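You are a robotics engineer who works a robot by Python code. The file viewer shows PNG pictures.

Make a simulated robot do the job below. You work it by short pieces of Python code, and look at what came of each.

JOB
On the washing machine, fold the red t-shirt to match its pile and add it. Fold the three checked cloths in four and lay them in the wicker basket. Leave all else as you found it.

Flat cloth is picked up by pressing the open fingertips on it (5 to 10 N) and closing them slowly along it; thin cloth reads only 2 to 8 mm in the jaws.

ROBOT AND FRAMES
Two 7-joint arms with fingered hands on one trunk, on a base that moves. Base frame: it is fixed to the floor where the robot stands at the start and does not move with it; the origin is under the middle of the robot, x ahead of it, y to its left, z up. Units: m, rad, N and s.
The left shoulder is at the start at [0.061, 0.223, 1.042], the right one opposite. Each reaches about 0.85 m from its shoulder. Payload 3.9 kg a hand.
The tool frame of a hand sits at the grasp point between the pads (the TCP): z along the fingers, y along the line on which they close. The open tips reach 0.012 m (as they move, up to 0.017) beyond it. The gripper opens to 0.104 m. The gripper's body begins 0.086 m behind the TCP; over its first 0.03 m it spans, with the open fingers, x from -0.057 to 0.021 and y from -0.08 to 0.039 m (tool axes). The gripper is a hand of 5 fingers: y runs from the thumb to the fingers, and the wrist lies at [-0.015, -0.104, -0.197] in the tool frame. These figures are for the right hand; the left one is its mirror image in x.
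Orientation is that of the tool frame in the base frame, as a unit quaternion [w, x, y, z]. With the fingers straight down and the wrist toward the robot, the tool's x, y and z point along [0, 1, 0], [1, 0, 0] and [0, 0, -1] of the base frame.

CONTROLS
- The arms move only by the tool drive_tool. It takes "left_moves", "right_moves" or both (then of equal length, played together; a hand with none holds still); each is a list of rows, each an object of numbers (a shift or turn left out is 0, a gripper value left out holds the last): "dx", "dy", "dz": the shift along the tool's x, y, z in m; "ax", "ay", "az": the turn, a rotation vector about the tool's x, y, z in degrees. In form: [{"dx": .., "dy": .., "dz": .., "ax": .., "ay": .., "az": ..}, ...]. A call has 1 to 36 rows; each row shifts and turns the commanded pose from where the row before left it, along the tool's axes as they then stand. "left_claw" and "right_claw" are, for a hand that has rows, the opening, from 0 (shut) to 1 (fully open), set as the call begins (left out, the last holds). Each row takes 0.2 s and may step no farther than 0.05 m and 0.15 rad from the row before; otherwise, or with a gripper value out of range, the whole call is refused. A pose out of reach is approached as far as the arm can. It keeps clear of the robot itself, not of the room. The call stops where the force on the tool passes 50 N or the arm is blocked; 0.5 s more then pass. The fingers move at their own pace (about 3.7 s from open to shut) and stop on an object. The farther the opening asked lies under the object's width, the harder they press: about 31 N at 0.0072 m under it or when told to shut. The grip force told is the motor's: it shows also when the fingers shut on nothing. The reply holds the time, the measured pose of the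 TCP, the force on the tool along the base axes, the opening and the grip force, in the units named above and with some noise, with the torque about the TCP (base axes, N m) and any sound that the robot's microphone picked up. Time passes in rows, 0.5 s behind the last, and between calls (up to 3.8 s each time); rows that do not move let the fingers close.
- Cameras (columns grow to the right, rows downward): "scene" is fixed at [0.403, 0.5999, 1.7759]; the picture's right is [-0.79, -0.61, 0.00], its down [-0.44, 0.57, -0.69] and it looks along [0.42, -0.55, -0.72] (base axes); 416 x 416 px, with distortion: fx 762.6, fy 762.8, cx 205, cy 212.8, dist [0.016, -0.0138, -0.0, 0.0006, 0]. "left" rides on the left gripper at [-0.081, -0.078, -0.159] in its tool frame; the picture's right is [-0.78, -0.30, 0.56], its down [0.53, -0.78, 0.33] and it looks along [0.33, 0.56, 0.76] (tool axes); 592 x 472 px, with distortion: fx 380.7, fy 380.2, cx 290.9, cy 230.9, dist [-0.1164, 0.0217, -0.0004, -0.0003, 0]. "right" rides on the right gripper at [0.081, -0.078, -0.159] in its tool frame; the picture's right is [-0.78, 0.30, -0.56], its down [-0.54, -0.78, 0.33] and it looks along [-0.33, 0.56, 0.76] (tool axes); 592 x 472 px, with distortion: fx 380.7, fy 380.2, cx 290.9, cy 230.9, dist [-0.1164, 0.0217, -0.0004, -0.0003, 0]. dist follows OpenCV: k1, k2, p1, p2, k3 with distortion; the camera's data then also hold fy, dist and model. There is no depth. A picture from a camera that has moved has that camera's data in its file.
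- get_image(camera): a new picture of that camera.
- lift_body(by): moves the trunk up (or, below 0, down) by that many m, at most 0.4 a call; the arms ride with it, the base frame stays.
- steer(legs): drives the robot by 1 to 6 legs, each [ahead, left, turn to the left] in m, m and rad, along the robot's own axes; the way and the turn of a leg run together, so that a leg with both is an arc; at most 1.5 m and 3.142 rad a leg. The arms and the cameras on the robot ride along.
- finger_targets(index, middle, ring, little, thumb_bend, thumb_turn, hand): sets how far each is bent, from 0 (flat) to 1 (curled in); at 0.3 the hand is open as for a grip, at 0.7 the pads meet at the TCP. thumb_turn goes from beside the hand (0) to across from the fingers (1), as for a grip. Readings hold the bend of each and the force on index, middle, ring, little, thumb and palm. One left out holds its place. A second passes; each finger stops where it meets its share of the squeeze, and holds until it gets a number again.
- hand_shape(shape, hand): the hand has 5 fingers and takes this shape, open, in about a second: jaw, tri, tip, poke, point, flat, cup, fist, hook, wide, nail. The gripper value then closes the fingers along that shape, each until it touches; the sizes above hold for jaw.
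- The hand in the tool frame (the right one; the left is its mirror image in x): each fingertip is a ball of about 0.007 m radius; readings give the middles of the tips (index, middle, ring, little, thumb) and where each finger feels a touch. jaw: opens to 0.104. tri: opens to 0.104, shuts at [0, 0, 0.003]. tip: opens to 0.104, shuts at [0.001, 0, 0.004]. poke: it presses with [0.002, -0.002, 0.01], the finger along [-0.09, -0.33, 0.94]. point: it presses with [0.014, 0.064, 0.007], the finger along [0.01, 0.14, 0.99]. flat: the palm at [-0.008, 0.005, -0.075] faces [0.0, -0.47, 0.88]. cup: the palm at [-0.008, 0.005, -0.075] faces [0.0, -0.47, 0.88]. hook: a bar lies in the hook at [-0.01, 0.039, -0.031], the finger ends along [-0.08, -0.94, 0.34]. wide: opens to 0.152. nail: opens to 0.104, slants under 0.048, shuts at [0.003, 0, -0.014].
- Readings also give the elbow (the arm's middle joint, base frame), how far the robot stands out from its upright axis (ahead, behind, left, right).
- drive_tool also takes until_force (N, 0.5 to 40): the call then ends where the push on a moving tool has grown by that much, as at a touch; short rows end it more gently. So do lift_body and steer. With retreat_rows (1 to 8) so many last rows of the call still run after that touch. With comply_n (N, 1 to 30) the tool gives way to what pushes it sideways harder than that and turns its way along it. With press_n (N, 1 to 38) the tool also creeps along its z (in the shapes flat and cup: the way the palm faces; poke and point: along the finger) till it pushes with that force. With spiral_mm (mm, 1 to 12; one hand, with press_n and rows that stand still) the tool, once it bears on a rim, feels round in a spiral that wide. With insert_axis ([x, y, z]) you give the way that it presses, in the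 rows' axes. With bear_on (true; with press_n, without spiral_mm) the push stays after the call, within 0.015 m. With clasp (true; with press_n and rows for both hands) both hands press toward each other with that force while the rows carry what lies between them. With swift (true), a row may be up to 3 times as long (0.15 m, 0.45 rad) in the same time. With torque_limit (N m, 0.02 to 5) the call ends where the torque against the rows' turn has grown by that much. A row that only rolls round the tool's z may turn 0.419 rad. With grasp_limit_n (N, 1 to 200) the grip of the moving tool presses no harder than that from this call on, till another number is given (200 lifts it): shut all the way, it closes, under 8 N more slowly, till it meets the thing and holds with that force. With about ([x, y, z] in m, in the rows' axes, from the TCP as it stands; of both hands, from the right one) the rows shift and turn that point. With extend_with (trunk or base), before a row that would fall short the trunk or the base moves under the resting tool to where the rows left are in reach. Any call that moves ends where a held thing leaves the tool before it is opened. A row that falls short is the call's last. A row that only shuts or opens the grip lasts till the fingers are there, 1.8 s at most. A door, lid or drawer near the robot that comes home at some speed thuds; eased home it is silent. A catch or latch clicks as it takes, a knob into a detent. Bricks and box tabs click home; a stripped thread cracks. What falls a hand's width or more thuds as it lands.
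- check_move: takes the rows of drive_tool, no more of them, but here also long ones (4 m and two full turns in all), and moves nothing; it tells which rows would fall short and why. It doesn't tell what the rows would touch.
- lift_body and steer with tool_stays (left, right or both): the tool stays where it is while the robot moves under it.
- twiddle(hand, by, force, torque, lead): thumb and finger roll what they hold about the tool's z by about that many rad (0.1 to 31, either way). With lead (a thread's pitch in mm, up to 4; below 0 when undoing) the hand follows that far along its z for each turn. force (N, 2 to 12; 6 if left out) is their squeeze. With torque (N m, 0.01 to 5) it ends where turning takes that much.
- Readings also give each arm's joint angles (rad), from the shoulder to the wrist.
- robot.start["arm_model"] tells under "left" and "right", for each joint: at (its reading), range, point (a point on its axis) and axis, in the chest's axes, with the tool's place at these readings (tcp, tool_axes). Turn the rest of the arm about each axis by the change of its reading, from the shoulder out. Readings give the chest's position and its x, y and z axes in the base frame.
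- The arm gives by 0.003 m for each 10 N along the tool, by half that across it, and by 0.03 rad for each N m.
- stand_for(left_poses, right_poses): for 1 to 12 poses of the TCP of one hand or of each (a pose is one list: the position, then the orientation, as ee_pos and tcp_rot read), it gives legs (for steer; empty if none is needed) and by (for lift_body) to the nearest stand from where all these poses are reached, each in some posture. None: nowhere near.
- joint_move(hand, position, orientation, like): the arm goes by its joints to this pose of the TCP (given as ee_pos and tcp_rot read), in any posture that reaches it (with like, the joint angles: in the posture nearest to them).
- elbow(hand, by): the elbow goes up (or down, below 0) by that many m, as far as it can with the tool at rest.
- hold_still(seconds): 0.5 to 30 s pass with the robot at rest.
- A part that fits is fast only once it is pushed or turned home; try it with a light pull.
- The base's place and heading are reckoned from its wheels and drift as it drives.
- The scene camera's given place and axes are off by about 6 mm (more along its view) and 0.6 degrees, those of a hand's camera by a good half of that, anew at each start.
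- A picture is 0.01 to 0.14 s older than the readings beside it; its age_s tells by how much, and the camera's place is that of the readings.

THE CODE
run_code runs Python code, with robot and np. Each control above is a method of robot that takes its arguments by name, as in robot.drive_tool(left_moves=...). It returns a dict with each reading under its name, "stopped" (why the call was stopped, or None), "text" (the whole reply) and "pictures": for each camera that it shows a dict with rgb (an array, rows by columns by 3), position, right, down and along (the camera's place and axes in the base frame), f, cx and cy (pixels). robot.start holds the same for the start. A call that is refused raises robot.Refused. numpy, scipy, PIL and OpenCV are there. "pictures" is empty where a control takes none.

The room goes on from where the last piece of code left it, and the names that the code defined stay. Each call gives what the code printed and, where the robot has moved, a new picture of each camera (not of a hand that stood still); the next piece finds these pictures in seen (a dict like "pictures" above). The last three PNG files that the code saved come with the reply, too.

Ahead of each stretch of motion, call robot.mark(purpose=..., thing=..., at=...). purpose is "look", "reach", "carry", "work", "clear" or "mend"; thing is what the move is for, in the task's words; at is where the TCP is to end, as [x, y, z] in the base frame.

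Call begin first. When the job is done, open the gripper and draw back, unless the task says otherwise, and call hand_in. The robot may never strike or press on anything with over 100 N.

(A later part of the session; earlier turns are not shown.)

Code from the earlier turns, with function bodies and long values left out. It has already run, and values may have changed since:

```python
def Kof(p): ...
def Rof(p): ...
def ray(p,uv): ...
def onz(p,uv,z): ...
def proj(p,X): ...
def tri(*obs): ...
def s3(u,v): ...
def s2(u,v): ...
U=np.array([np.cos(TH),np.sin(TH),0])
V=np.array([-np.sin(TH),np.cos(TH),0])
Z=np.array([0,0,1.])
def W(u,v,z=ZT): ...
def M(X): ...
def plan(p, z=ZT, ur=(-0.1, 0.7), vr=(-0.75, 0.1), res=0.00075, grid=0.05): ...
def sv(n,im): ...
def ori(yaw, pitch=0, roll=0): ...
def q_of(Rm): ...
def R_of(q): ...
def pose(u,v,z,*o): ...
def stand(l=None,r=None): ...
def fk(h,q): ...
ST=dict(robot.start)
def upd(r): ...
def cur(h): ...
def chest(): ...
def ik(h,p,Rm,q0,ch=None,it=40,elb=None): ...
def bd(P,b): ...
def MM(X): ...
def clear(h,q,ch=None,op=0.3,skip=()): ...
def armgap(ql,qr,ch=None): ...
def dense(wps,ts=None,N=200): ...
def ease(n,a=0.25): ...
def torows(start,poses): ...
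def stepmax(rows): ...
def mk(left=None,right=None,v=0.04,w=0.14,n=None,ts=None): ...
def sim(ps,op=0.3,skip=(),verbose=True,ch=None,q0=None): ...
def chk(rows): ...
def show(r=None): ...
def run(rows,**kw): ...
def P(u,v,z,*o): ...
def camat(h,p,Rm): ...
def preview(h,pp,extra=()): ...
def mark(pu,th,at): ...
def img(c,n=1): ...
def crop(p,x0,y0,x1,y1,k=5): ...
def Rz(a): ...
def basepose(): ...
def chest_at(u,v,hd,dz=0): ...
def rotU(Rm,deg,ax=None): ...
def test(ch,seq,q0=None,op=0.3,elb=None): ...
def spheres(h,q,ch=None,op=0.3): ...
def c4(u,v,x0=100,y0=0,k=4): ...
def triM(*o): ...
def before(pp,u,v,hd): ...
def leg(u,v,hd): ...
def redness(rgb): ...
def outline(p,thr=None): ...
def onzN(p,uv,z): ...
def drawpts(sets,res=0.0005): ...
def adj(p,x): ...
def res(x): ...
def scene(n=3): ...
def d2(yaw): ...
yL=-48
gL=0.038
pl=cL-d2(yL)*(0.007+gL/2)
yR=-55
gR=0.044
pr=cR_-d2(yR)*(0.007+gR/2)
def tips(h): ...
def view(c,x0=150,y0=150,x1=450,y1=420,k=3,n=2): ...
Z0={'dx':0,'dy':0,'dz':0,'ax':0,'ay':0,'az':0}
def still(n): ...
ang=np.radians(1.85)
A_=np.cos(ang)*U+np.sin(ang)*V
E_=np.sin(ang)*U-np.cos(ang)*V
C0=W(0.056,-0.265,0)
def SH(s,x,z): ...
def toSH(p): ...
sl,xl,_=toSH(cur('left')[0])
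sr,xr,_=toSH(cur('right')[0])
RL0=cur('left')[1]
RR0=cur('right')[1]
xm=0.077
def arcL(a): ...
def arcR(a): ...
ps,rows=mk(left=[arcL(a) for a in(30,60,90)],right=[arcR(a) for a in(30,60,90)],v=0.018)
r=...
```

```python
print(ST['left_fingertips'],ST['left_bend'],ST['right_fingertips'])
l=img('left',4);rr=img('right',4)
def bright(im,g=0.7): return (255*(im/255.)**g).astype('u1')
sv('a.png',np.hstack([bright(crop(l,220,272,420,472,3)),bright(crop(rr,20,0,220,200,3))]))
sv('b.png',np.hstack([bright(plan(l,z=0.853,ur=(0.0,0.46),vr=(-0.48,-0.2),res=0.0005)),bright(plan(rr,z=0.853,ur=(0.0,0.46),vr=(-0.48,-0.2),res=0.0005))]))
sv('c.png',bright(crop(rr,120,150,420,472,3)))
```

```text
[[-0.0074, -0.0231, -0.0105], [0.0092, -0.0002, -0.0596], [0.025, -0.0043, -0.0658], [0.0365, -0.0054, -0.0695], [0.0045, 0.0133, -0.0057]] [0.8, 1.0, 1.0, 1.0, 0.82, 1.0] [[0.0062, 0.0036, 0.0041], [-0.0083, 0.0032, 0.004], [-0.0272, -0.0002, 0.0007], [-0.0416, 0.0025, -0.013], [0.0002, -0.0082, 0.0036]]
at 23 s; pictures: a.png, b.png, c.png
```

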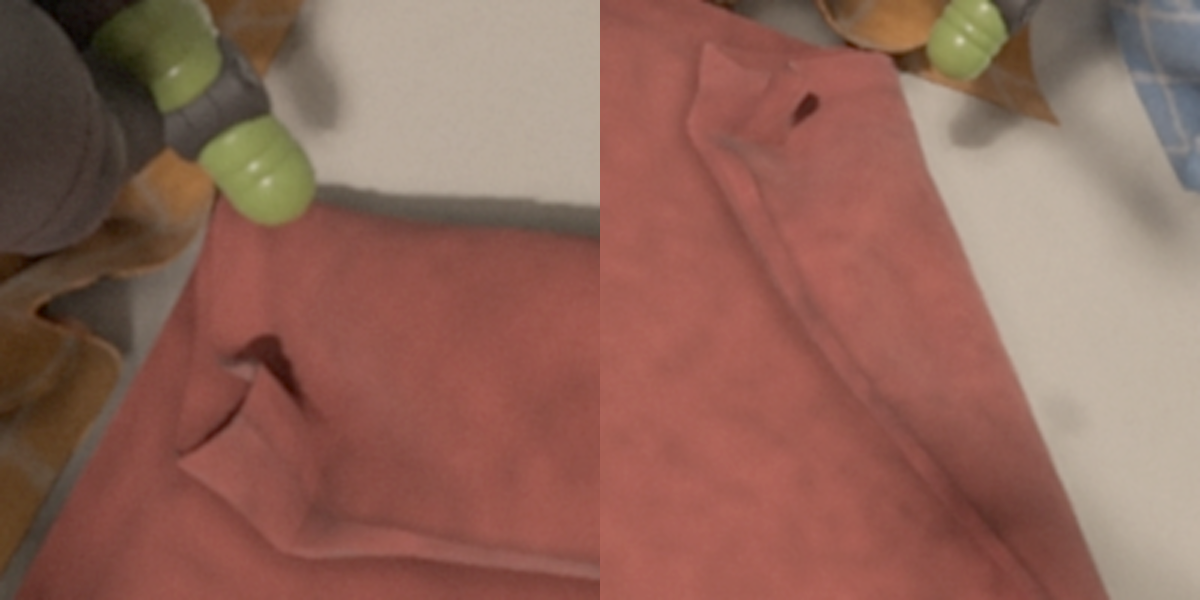

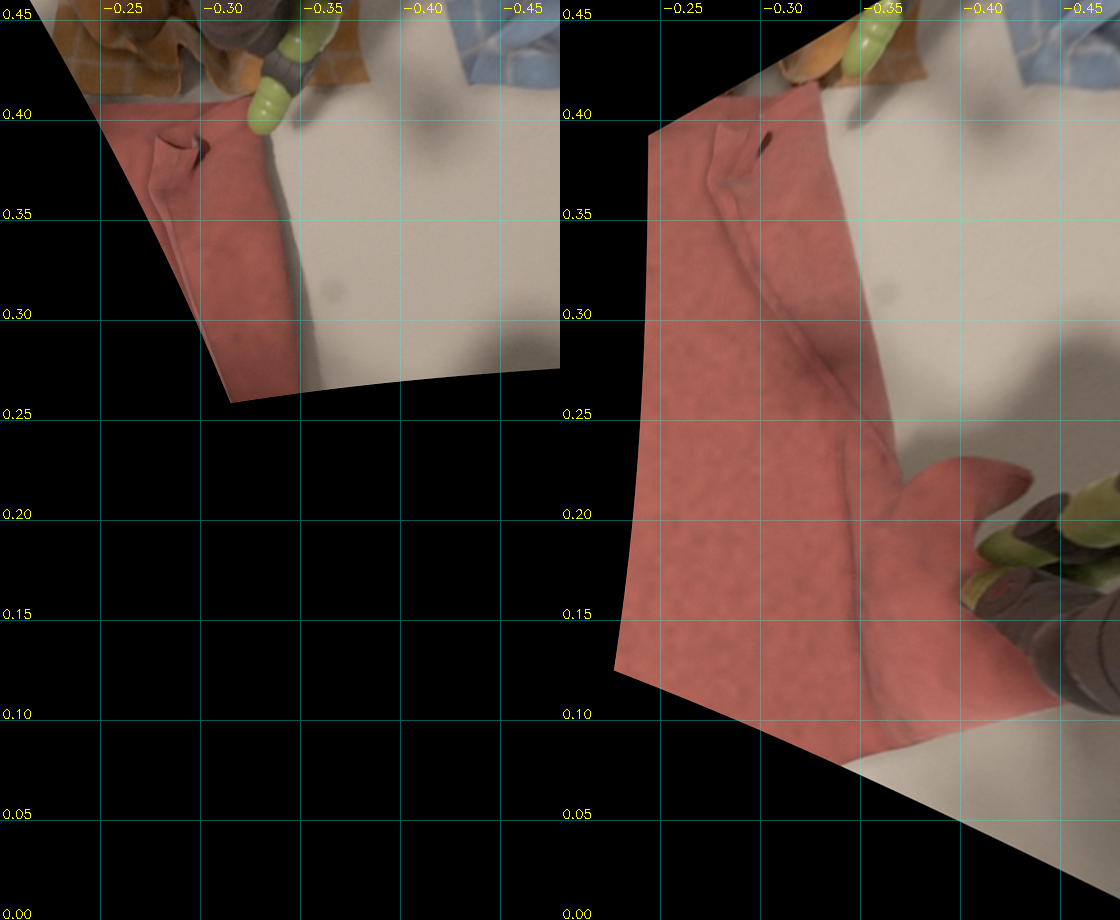

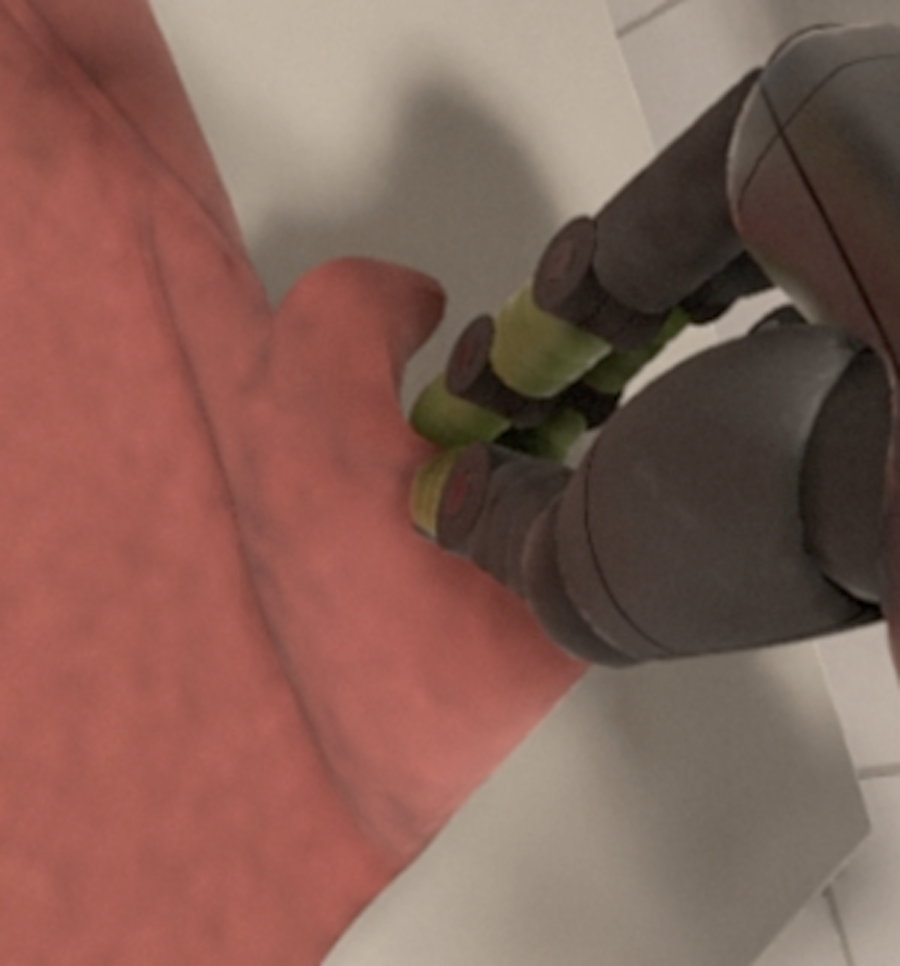

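```python
def arcR2(a):
    t=np.radians(a);return SH(sr,xm+0.092*np.cos(t),0.864+0.074*np.sin(t)+0.010*(a-90)/90),rotU(Rz(np.radians(a*0.17))@RR0,-a*0.17)
tl=P(0.385,-0.17,0.96,-10)
ps,rows=mk(left=[(W(0.39,-0.29,0.93),rotU(ori(-38),-12)),P(0.387,-0.22,0.955,-22),tl],right=[arcR2(a) for a in(120,150,180)],v=0.022,ts=[0,1,2,3])
sim(ps,0)
if chk(rows):
    mark('work','red t-shirt',arcR2(180)[0])
    r=run(rows,left_claw=0.4);show(r)
rr=img('right',3);l=img('left',3)
sv('a.png',bright(crop(rr,100,100,450,472,3)))
sv('b.png',np.hstack([bright(plan(l,z=0.853,ur=(0.0,0.46),vr=(-0.42,-0.1),res=0.0005)),bright(plan(rr,z=0.853,ur=(0.0,0.46),vr=(-0.42,-0.1),res=0.0005))]))
```

```text
sim left n 14 err 0.0002 (0.06, 'sink', 'elbow', 0) q [ 1.68  0.86 -1.1   1.54  0.89 -1.71  1.05] elbow [0.219 0.132 1.035]
 sim right n 14 err 0.0002 (0.045, 'shelf1', 'elbow', 0) q [ 1.66 -0.2  -1.55  1.56  0.5  -1.81  1.11] elbow [-0.124 -0.367  1.017]
 gap (0.07, 'cam', 'knuck', 1)
 check: ['every row is in reach']
t 26.5 stopped None
  left M [ 0.3852 -0.1703  0.9599] F [0.2, -0.3, 0.1] w 0.0432 g 0.1 ff [0.0, 0.0, 0.0, 0.1, 0.1, 0.0] elb [0.217 0.134 1.038] q [ 1.69  0.87 -1.11  1.55  0.91 -1.7   1.06] (0.09, 'sink', 'elbow')
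  right M [ 0.1611 -0.2461  0.8733] F [0.4, 0.6, 0.2] w 0.0 g 31.1 ff [0.0, 0.0, 0.0, 0.0, 0.0, 0.0] elb [-0.124 -0.369  1.034] q [ 1.73 -0.2  -1.6   1.58  0.56 -1.78  1.17] (0.051, 'machine', 'thumbbase')
  > left joints allow a turn about the tool's z of: [2.094, -1.571]
  > right joints allow a turn about the tool's z of: [0.524, -2.094]
code4:18: RuntimeWarning: overflow encountered in cast
  im=cv2.remap(np.ascontiguousarray(p['rgb']),mx.reshape(uu.shape).astype('f4'),my.reshape(uu.shape).astype('f4'),cv2.INTER_CUBIC)
at 27 s; pictures: scene, right, left, a.png, b.png
```

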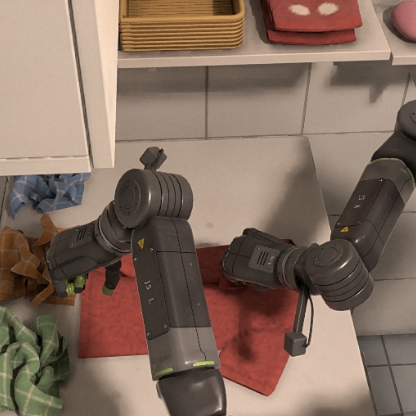

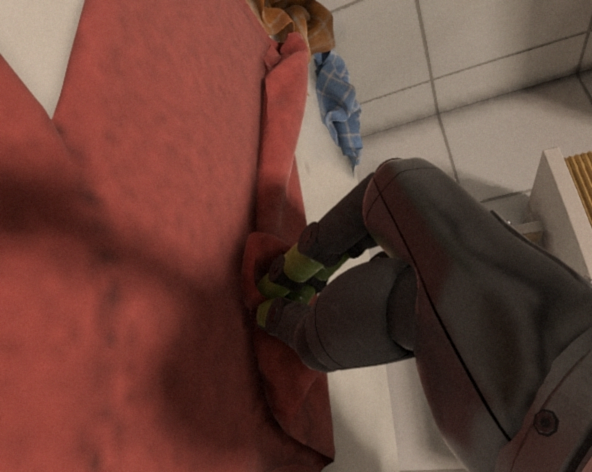

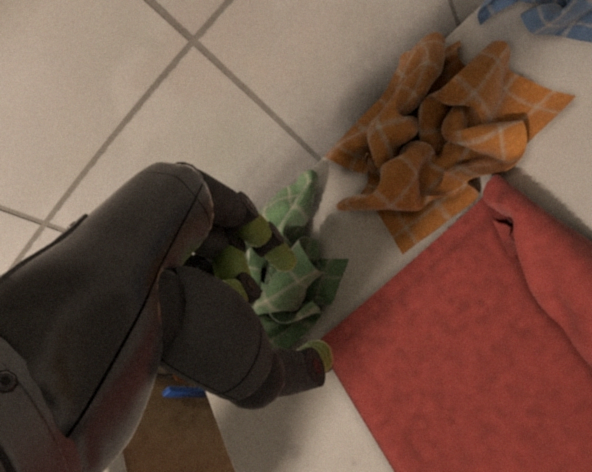

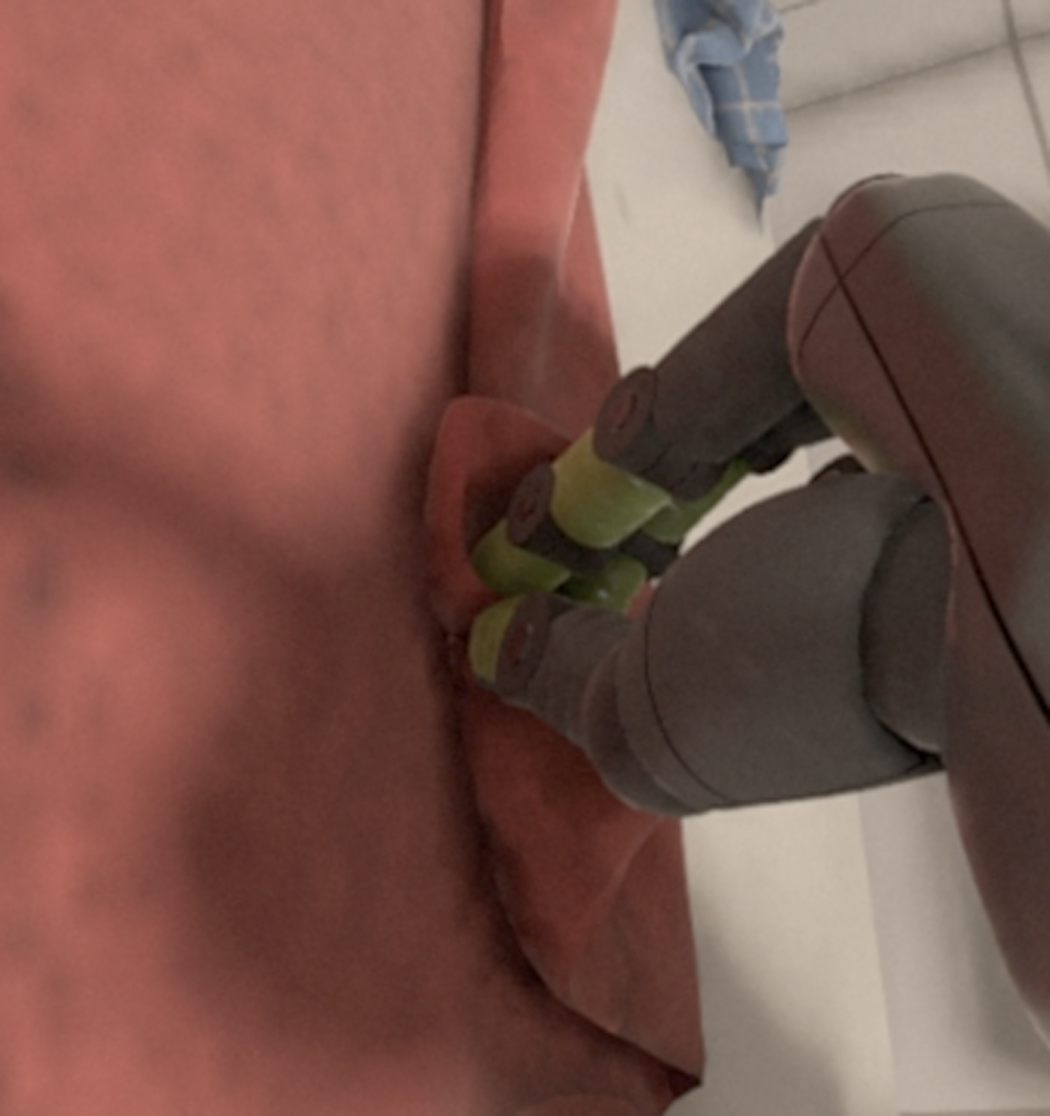

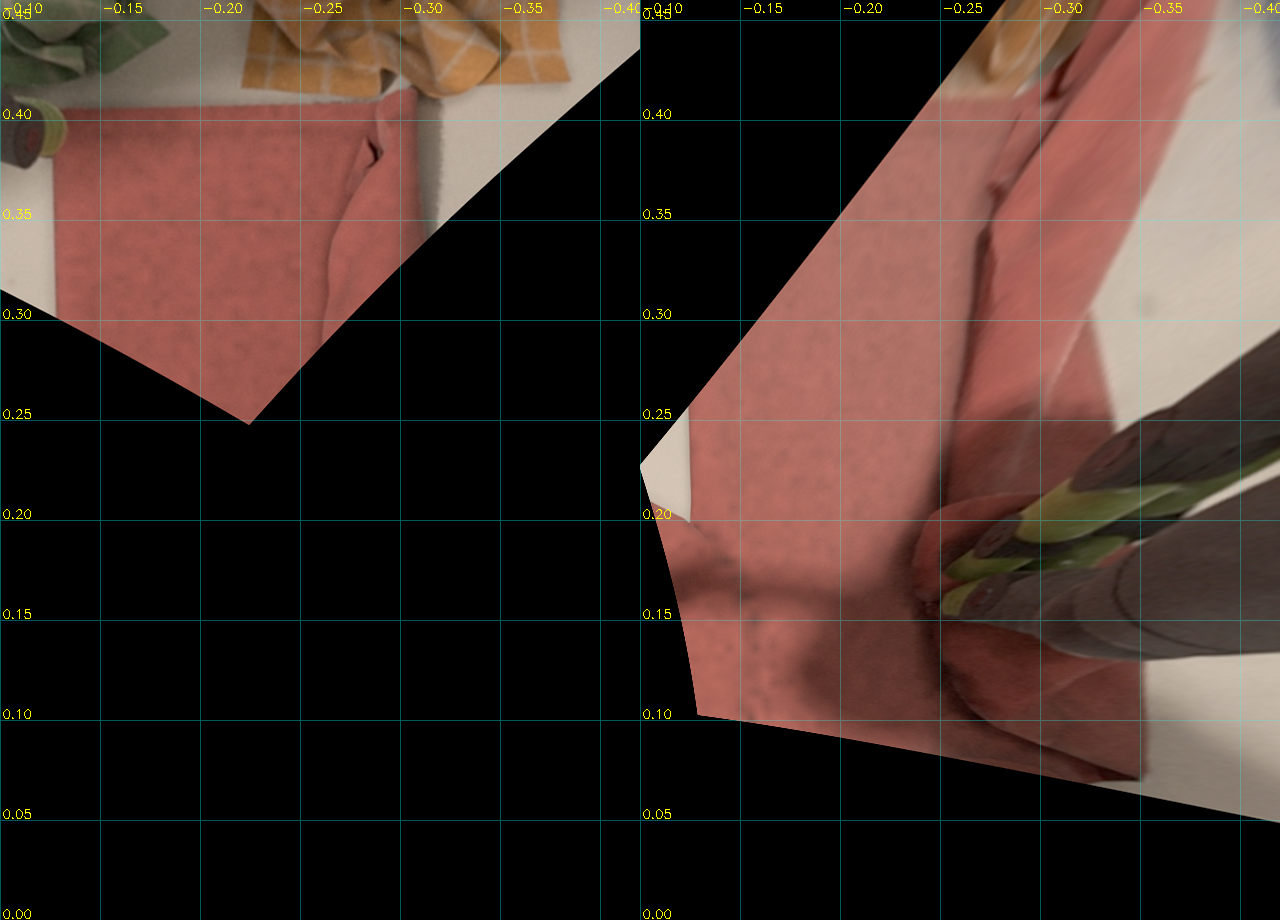

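```python
s=scene(4)
sv('a.png',np.hstack([bright(crop(l,442,140,592,400,4)),bright(crop(rr,220,10,370,270,4))]))
sv('b.png',bright(crop(s,60,200,320,400,4)))
print(triM((l,(495,176)),(rr,(302,35))),triM((l,(508,222)),(rr,(280,48))))
```

```text
(array([ 0.4031, -0.2966,  0.882 ]), [0.0025, 0.0025]) (array([ 0.3809, -0.2833,  0.8657]), [0.003, 0.003])
at 30 s; pictures: a.png, b.png
```

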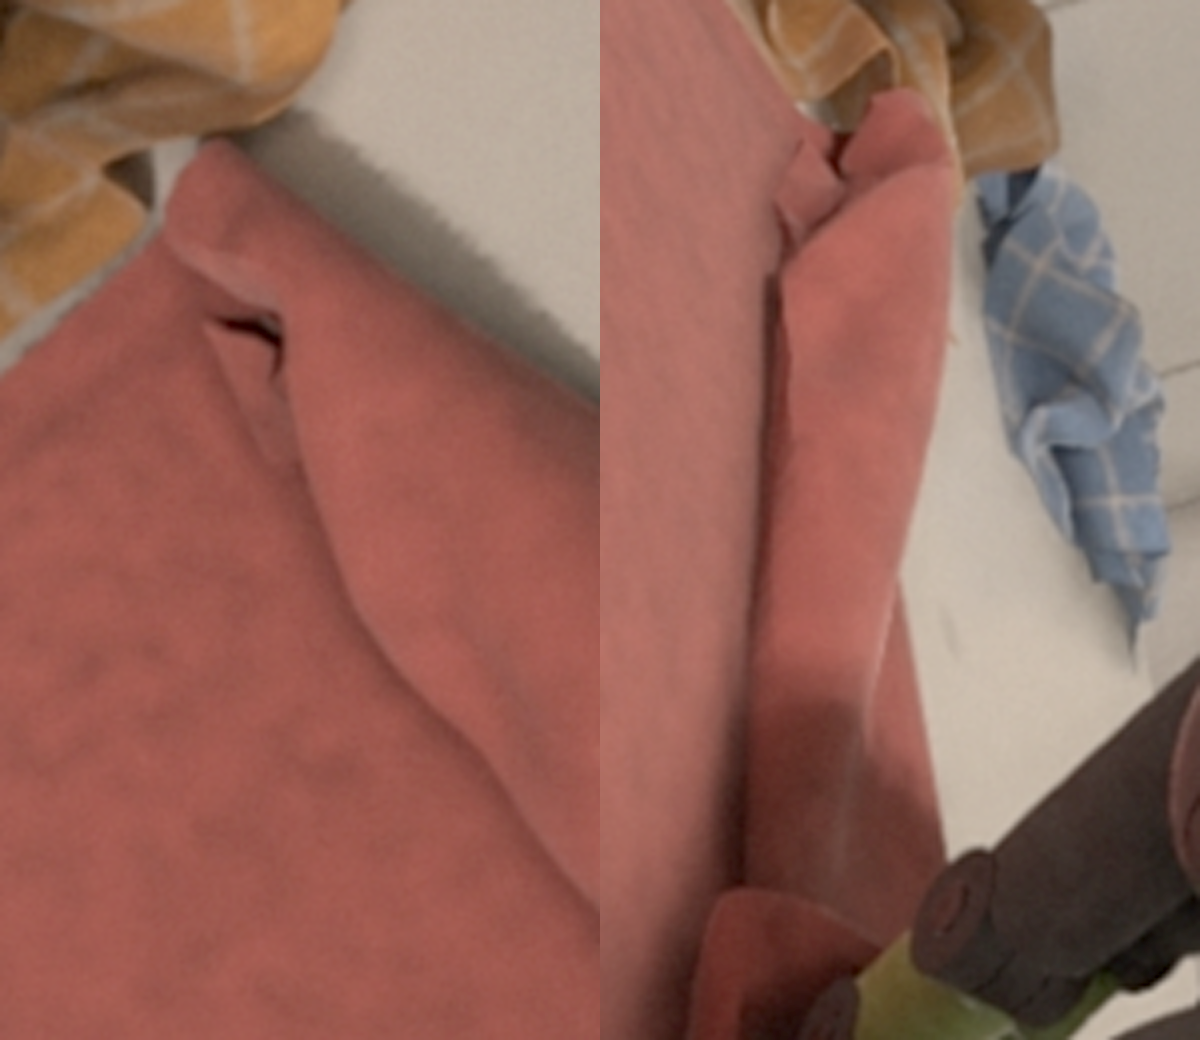

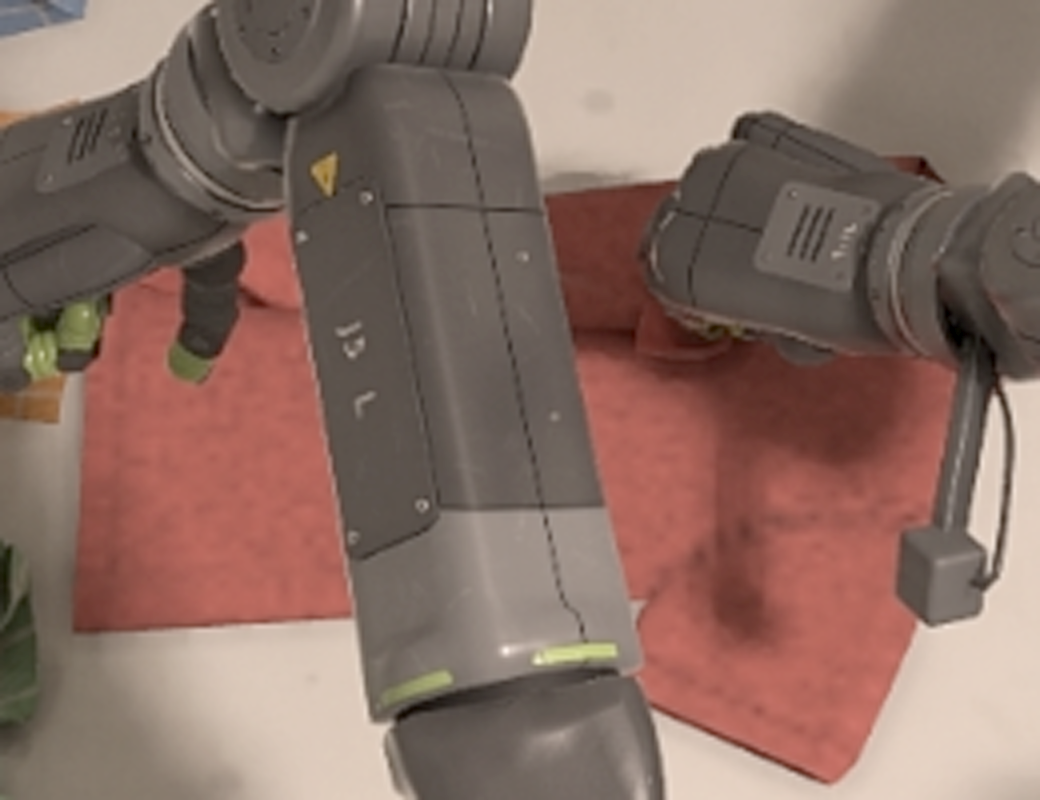

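```python
p0,R0=cur('right')
tr=P(0.13,-0.12,0.955,35);tl=P(0.385,-0.13,0.97,0)
mark('clear','red t-shirt',tr[0])
r=run({'right':still(2)},right_claw=0.3)
ps,rows=mk(right=[(p0+0.04*V+0.002*Z,R0),(W(0.15,-0.16,0.91),rotU(ori(0),-15)),tr],v=0.03)
sim(ps,0.3)
if chk(rows):
    r=run(rows);show(r)
rr=img('right',3);l=img('left',3);s=scene()
sv('a.png',bright(crop(s,60,200,320,400,4)))
```

```text
sim right n 16 err 0.0001 (0.049, 'machine', 'thumbbase', 0) q [ 1.65 -0.13 -1.11  1.55  1.28 -1.41  0.24] elbow [-0.135 -0.388  1.017]
 gap (0.062, 'upper', 'cam', 4)
 check: ['every row is in reach']
t 34.7 stopped None
  left M [ 0.3855 -0.1698  0.9596] F [0.2, 0.0, -0.1] w 0.0432 g 0.0 ff [0.0, 0.1, 0.0, 0.0, 0.1, 0.0] elb [0.216 0.135 1.038] q [ 1.69  0.87 -1.11  1.55  0.91 -1.7   1.05] (0.091, 'sink', 'elbow')
  right M [ 0.1305 -0.1199  0.9547] F [0.1, 0.2, -0.1] w 0.0323 g 0.1 ff [0.0, 0.0, 0.1, 0.0, 0.0, 0.0] elb [-0.162 -0.405  1.13 ] q [ 2.02 -0.03 -1.5   1.55  1.66 -1.01  0.28] (0.055, 'shelf1', 'elbow')
  > right joints allow a turn about the tool's z of: [1.222, -1.222]
at 35 s; pictures: scene, right, a.png
```

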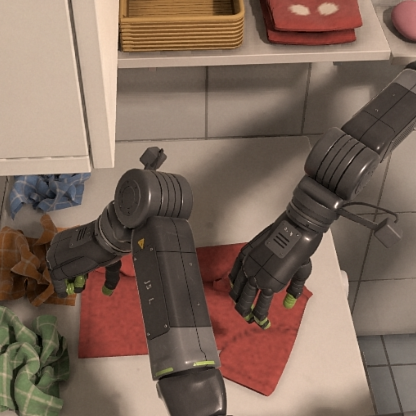

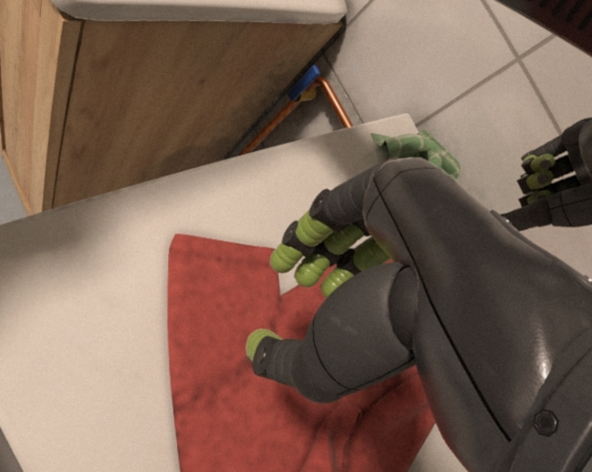

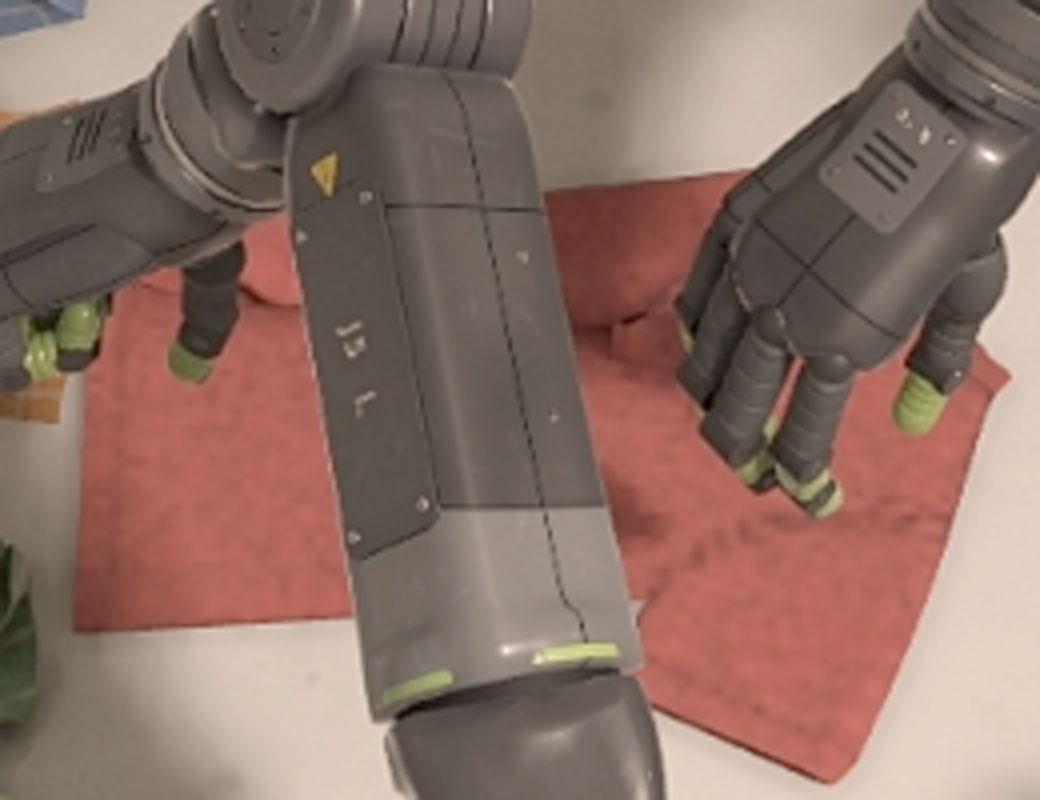

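```python
sv('a.png',bright(crop(rr,220,352,460,472,5)))
sv('b.png',bright(crop(l,420,140,592,472,3)))
sv('c.png',bright(plan(s,z=0.853,ur=(0.0,0.46),vr=(-0.42,-0.02),res=0.0005)))
```

```text
at 35 s; pictures: a.png, b.png, c.png
```

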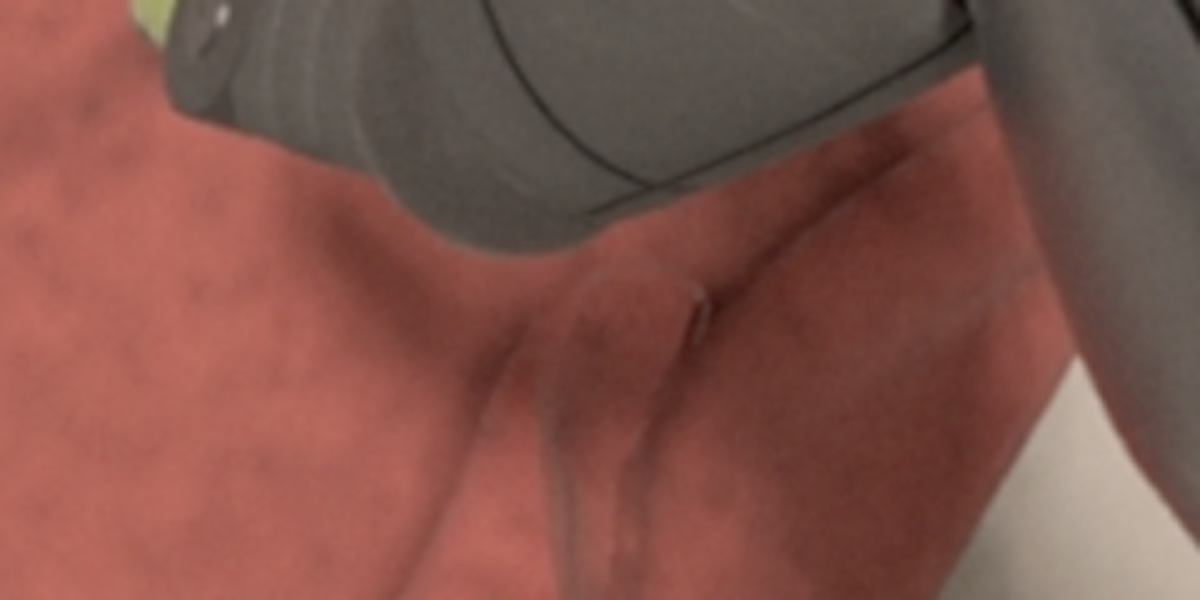

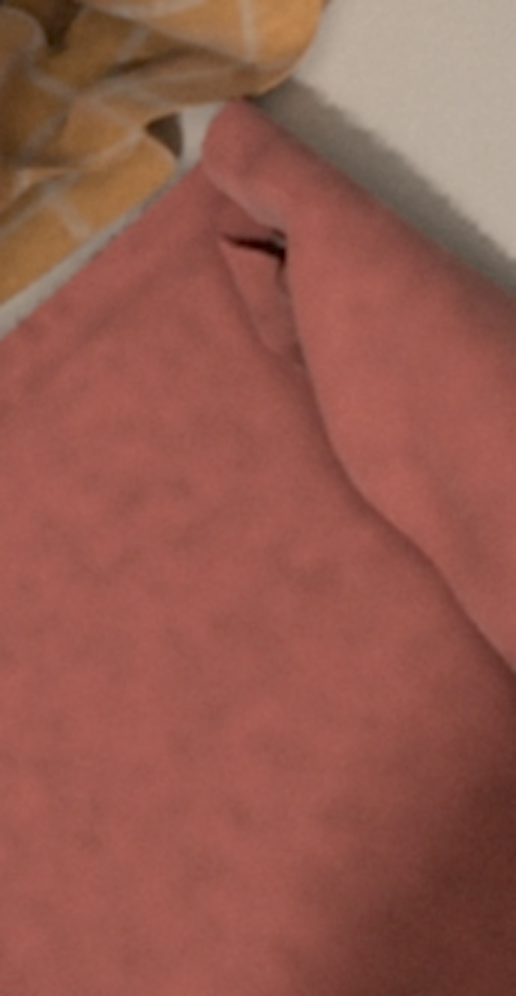

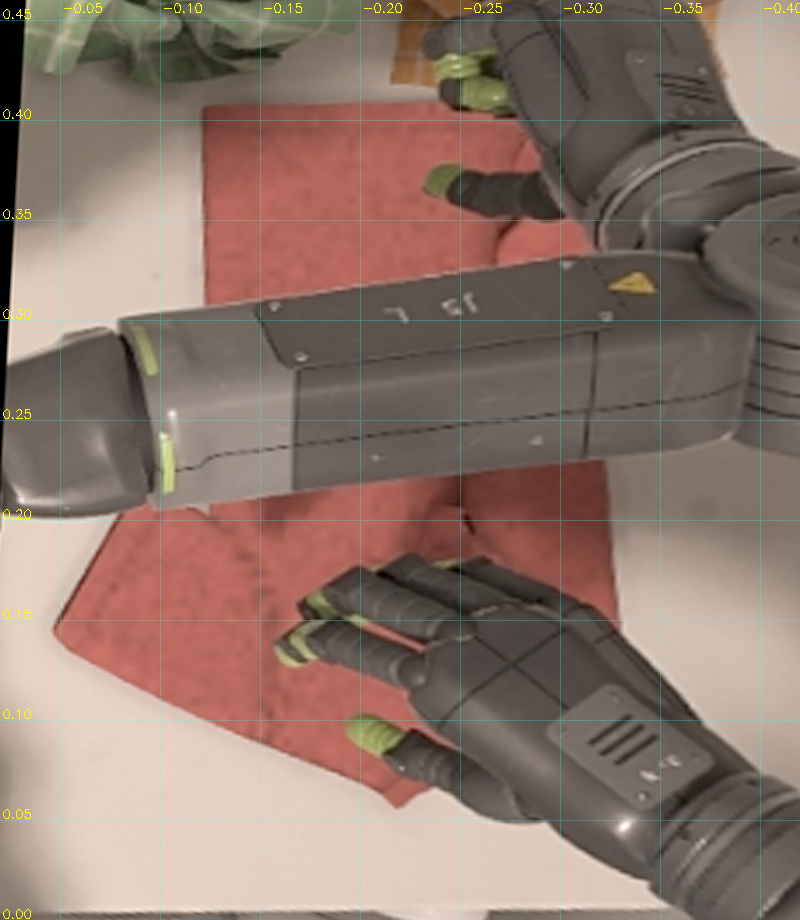

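```python
sv('a.png',np.hstack([bright(plan(l,z=0.852,ur=(0.0,0.46),vr=(-0.32,-0.02),res=0.0005)),bright(plan(rr,z=0.852,ur=(0.0,0.46),vr=(-0.32,-0.02),res=0.0005))]))
gL=0.037;gR=0.039;yL=-88;yR=58
pl=np.array([0.383,-0.123-0.001-gL/2]);pr=np.array([0.172,-0.067])-d2(yR)*(0.001+gR/2)
pre=dict(left=P(*pl,0.868,yL,-1.5),right=P(*pr,0.868,yR,-1.5))
ps,rows=mk(left=[P(0.38,-0.145,0.93,-70),pre['left']],right=[P(pr[0]-0.005,pr[1]-0.005,0.92,52),pre['right']],ts=[0,2,3])
qs=sim(ps,0.25);chk(rows)
def f2L(a):
    t=np.radians(a);return W(pl[0]-0.001,-0.185+0.037*np.cos(t),0.863+0.033*np.sin(t)+0.005*a/180),ori(yL,-1.5+a*0.06)
def f2R(a):
    t=np.radians(a);return W(0.158,-0.191+0.098*np.cos(t),0.863+0.082*np.sin(t)+0.016*a/180),rotU(ori(yR,-1.5),a*0.28)
ps2={'left':[f2L(a) for a in np.linspace(0,180,15)],'right':[f2R(a) for a in np.linspace(0,180,15)]}
sim(ps2,0,q0=qs)
chk({h:torows(cur(h),ps[h]+ps2[h]) for h in ps})
```

```text
sim left n 16 err 0.0002 (0.039, 'sink', 'elbow', 15) q [ 1.41  1.03 -0.96  1.31  1.69 -1.26 -0.6 ] elbow [0.205 0.194 0.991]
 sim right n 16 err 0.0002 (0.054, 'shelf1', 'elbow', 0) q [ 1.75 -0.19 -1.5   1.28  1.77 -0.99 -0.35] elbow [-0.124 -0.37   1.044]
 gap (0.073, 'cam', 'palm', 6)
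 check: ['every row is in reach']
 sim left n 15 err 0.0002 (0.037, 'sink', 'elbow', 0) q [ 1.59  0.71 -1.09  1.01  1.51 -1.41 -0.54] elbow [0.216 0.085 1.01 ]
 sim right n 15 err 0.0002 (0.016, 'shelf1', 'fore', 10) q [ 1.38  0.02 -0.99  0.63  2.38 -1.48 -1.13] elbow [-0.177 -0.415  0.935]
 gap (0.08, 'cam', 'knuck', 2)
 check: ['every row is in reach']
at 35 s; pictures: scene, a.png
```

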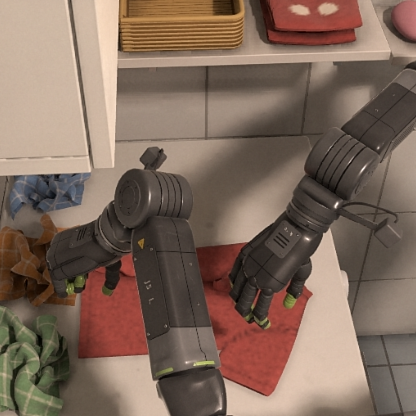

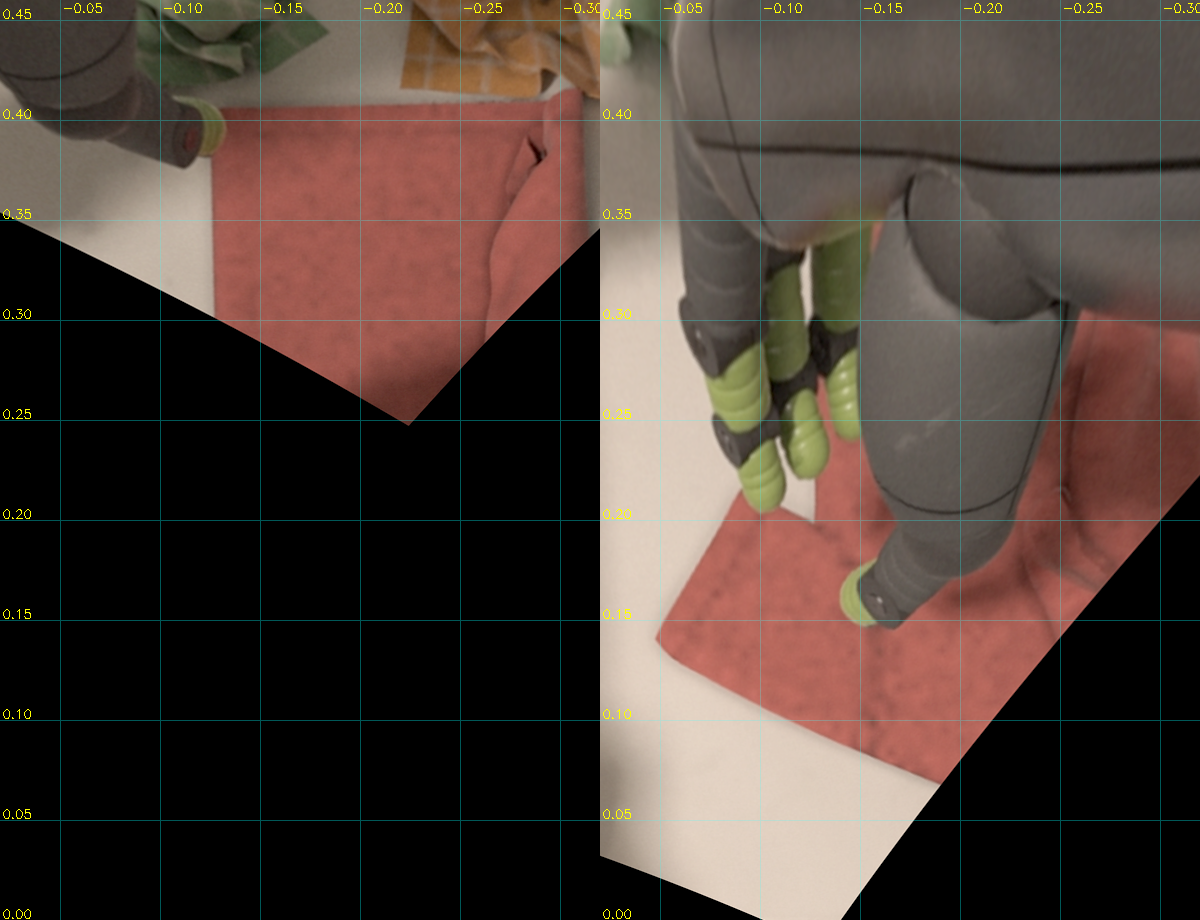

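```python
pl=np.array([0.383,-0.1245-0.002-gL/2])
pre=dict(left=P(*pl,0.867,yL,-1.5),right=P(*pr,0.867,yR,-1.5))
mark('reach','red t-shirt',pre['left'][0])
r=upd(robot.hand_shape(shape='jaw',hand='left'))
ps,rows=mk(left=[P(0.38,-0.147,0.93,-72),pre['left']],right=[P(pr[0]-0.005,pr[1]-0.005,0.92,52),pre['right']],ts=[0,2,3])
r=run(rows,left_claw=(gL-0.0145)/0.104,right_claw=(gR-0.0145)/0.104);show(r)
print(tips('left'),tips('right'))
sv('a.png',np.hstack([view('left',k=2),view('right',k=2)]))
```

```text
t 39.6 stopped None
  left M [ 0.3827 -0.1444  0.8674] F [-0.1, -0.1, 0.2] w 0.0204 g 0.0 ff [0.1, 0.0, 0.2, 0.1, 0.0, 0.0] elb [0.203 0.192 0.991] q [ 1.4   1.02 -0.95  1.32  1.67 -1.27 -0.59] (0.038, 'sink', 'elbow')
  right M [ 0.162  -0.0843  0.8674] F [-0.3, 0.0, 0.0] w 0.0241 g 0.0 ff [0.0, 0.1, 0.0, 0.0, 0.1, 0.0] elb [-0.127 -0.372  1.05 ] q [ 1.77 -0.18 -1.53  1.29  1.79 -0.96 -0.35] (0.062, 'machine', 'thumbbase')
  > left joints allow a turn about the tool's z of: [1.047, -3.316]
  > right joints allow a turn about the tool's z of: [1.222, -0.524]
[[ 0.3774 -0.1625  0.8636]
 [ 0.3945 -0.1638  0.8628]
 [ 0.4101 -0.1614  0.8669]
 [ 0.4262 -0.1634  0.8803]
 [ 0.382  -0.1252  0.8641]] [[ 0.1675 -0.0649  0.8637]
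 [ 0.1813 -0.0741  0.8649]
 [ 0.1958 -0.0824  0.8688]
 [ 0.2095 -0.0893  0.8801]
 [ 0.1521 -0.1014  0.864 ]]
at 40 s; pictures: scene, right, left, a.png
```

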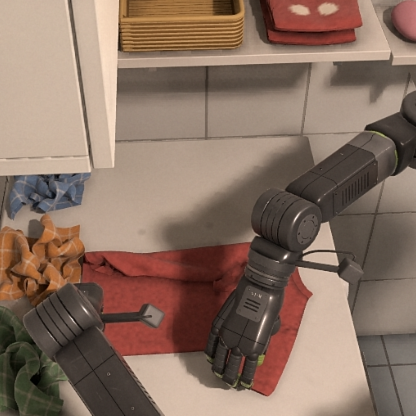

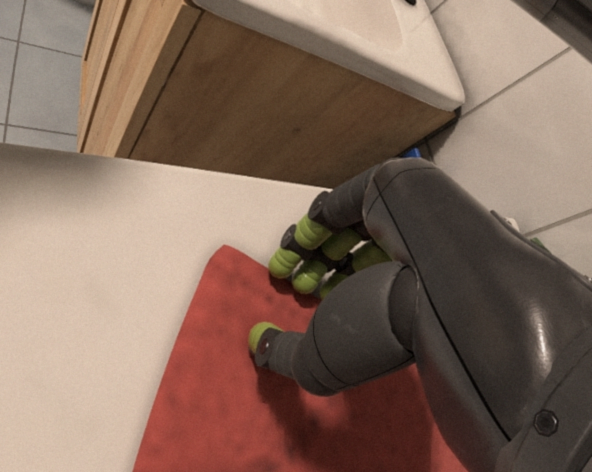

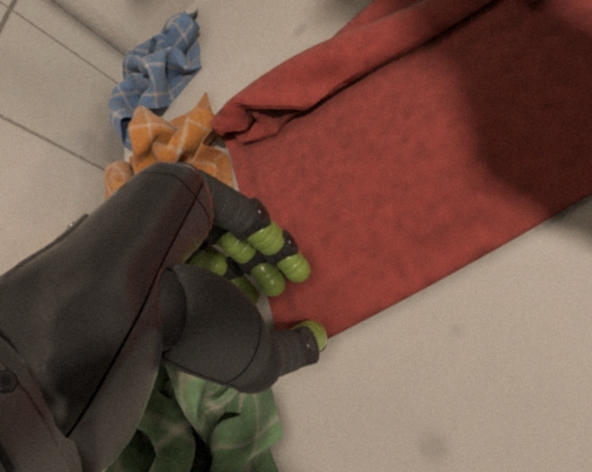

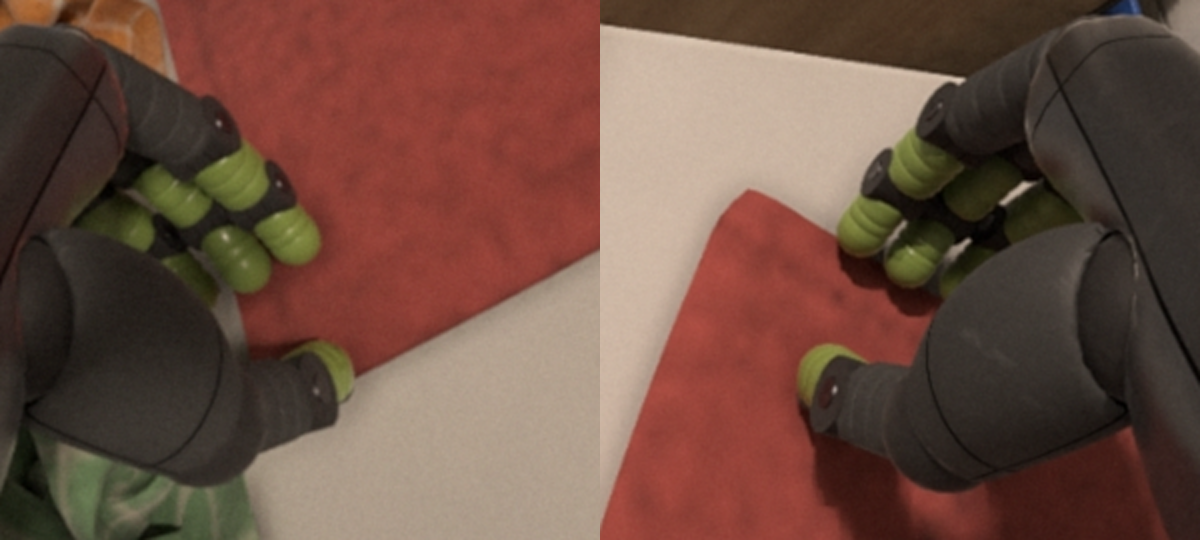

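```python
r=run({'left':still(4),'right':still(4)},press_n=6);show(r)
def comp(steps,m): return [dict(Z0,dy=d) for d in steps]+still(m-len(steps))
if min(ST['left_wrist_force'][2],ST['right_wrist_force'][2])>3.5:
    mark('work','red t-shirt',pre['left'][0])
    r=run({'left':comp([0.006,0.004],5),'right':comp([-0.007,-0.004],5)},press_n=6,left_claw=0,right_claw=0);show(r)
    print(tips('left')[[0,1,4]],tips('right')[[0,1,4]])
sv('a.png',np.hstack([bright(view('left',200,210,400,400,k=3)),bright(view('right',180,210,380,400,k=3))]))
s=scene(4);sv('b.png',bright(crop(s,60,200,320,400,4)))
```

```text
t 40.9 stopped None
  left M [ 0.3827 -0.145   0.8626] F [0.2, -0.1, 4.9] w 0.0231 g 0.0 ff [0.0, 0.0, 0.1, 0.0, 2.3, 0.0] elb [0.203 0.192 0.989] q [ 1.39  1.02 -0.94  1.32  1.67 -1.25 -0.6 ] (0.036, 'sink', 'elbow')
  right M [ 0.162  -0.0841  0.8634] F [-0.2, -1.1, 6.9] w 0.0245 g 0.1 ff [0.0, 0.0, 0.1, 0.0, 0.1, 0.0] elb [-0.127 -0.372  1.047] q [ 1.76 -0.18 -1.53  1.29  1.79 -0.96 -0.35] (0.058, 'machine', 'thumbbase')
  > left joints allow a turn about the tool's z of: [1.047, -3.316]
  > right joints allow a turn about the tool's z of: [1.222, -0.524]
t 42.4 stopped None
  left M [ 0.3828 -0.1553  0.8637] F [0.5, -1.4, 7.3] w 0.0 g 15.9 ff [0.1, 0.1, 0.1, 0.0, 0.1, 0.0] elb [0.205 0.183 0.988] q [ 1.4   1.   -0.95  1.3   1.66 -1.26 -0.59] (0.036, 'sink', 'elbow')
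  right M [ 0.1562 -0.0921  0.8643] F [-0.8, 1.8, 7.3] w 0.0 g 10.8 ff [0.1, 0.1, 0.0, 0.0, 0.0, 0.0] elb [-0.132 -0.381  1.046] q [ 1.76 -0.15 -1.53  1.32  1.78 -0.96 -0.35] (0.059, 'machine', 'thumbbase')
  > left joints allow a turn about the tool's z of: [1.047, -3.316]
  > right joints allow a turn about the tool's z of: [1.396, -0.698]
[[ 0.3768 -0.1607  0.859 ]
 [ 0.3938 -0.1574  0.859 ]
 [ 0.3821 -0.1464  0.8583]] [[ 0.1537 -0.0842  0.8595]
 [ 0.1663 -0.0959  0.8597]
 [ 0.1516 -0.1004  0.8599]]
at 44 s; pictures: scene, right, left, a.png, b.png
```

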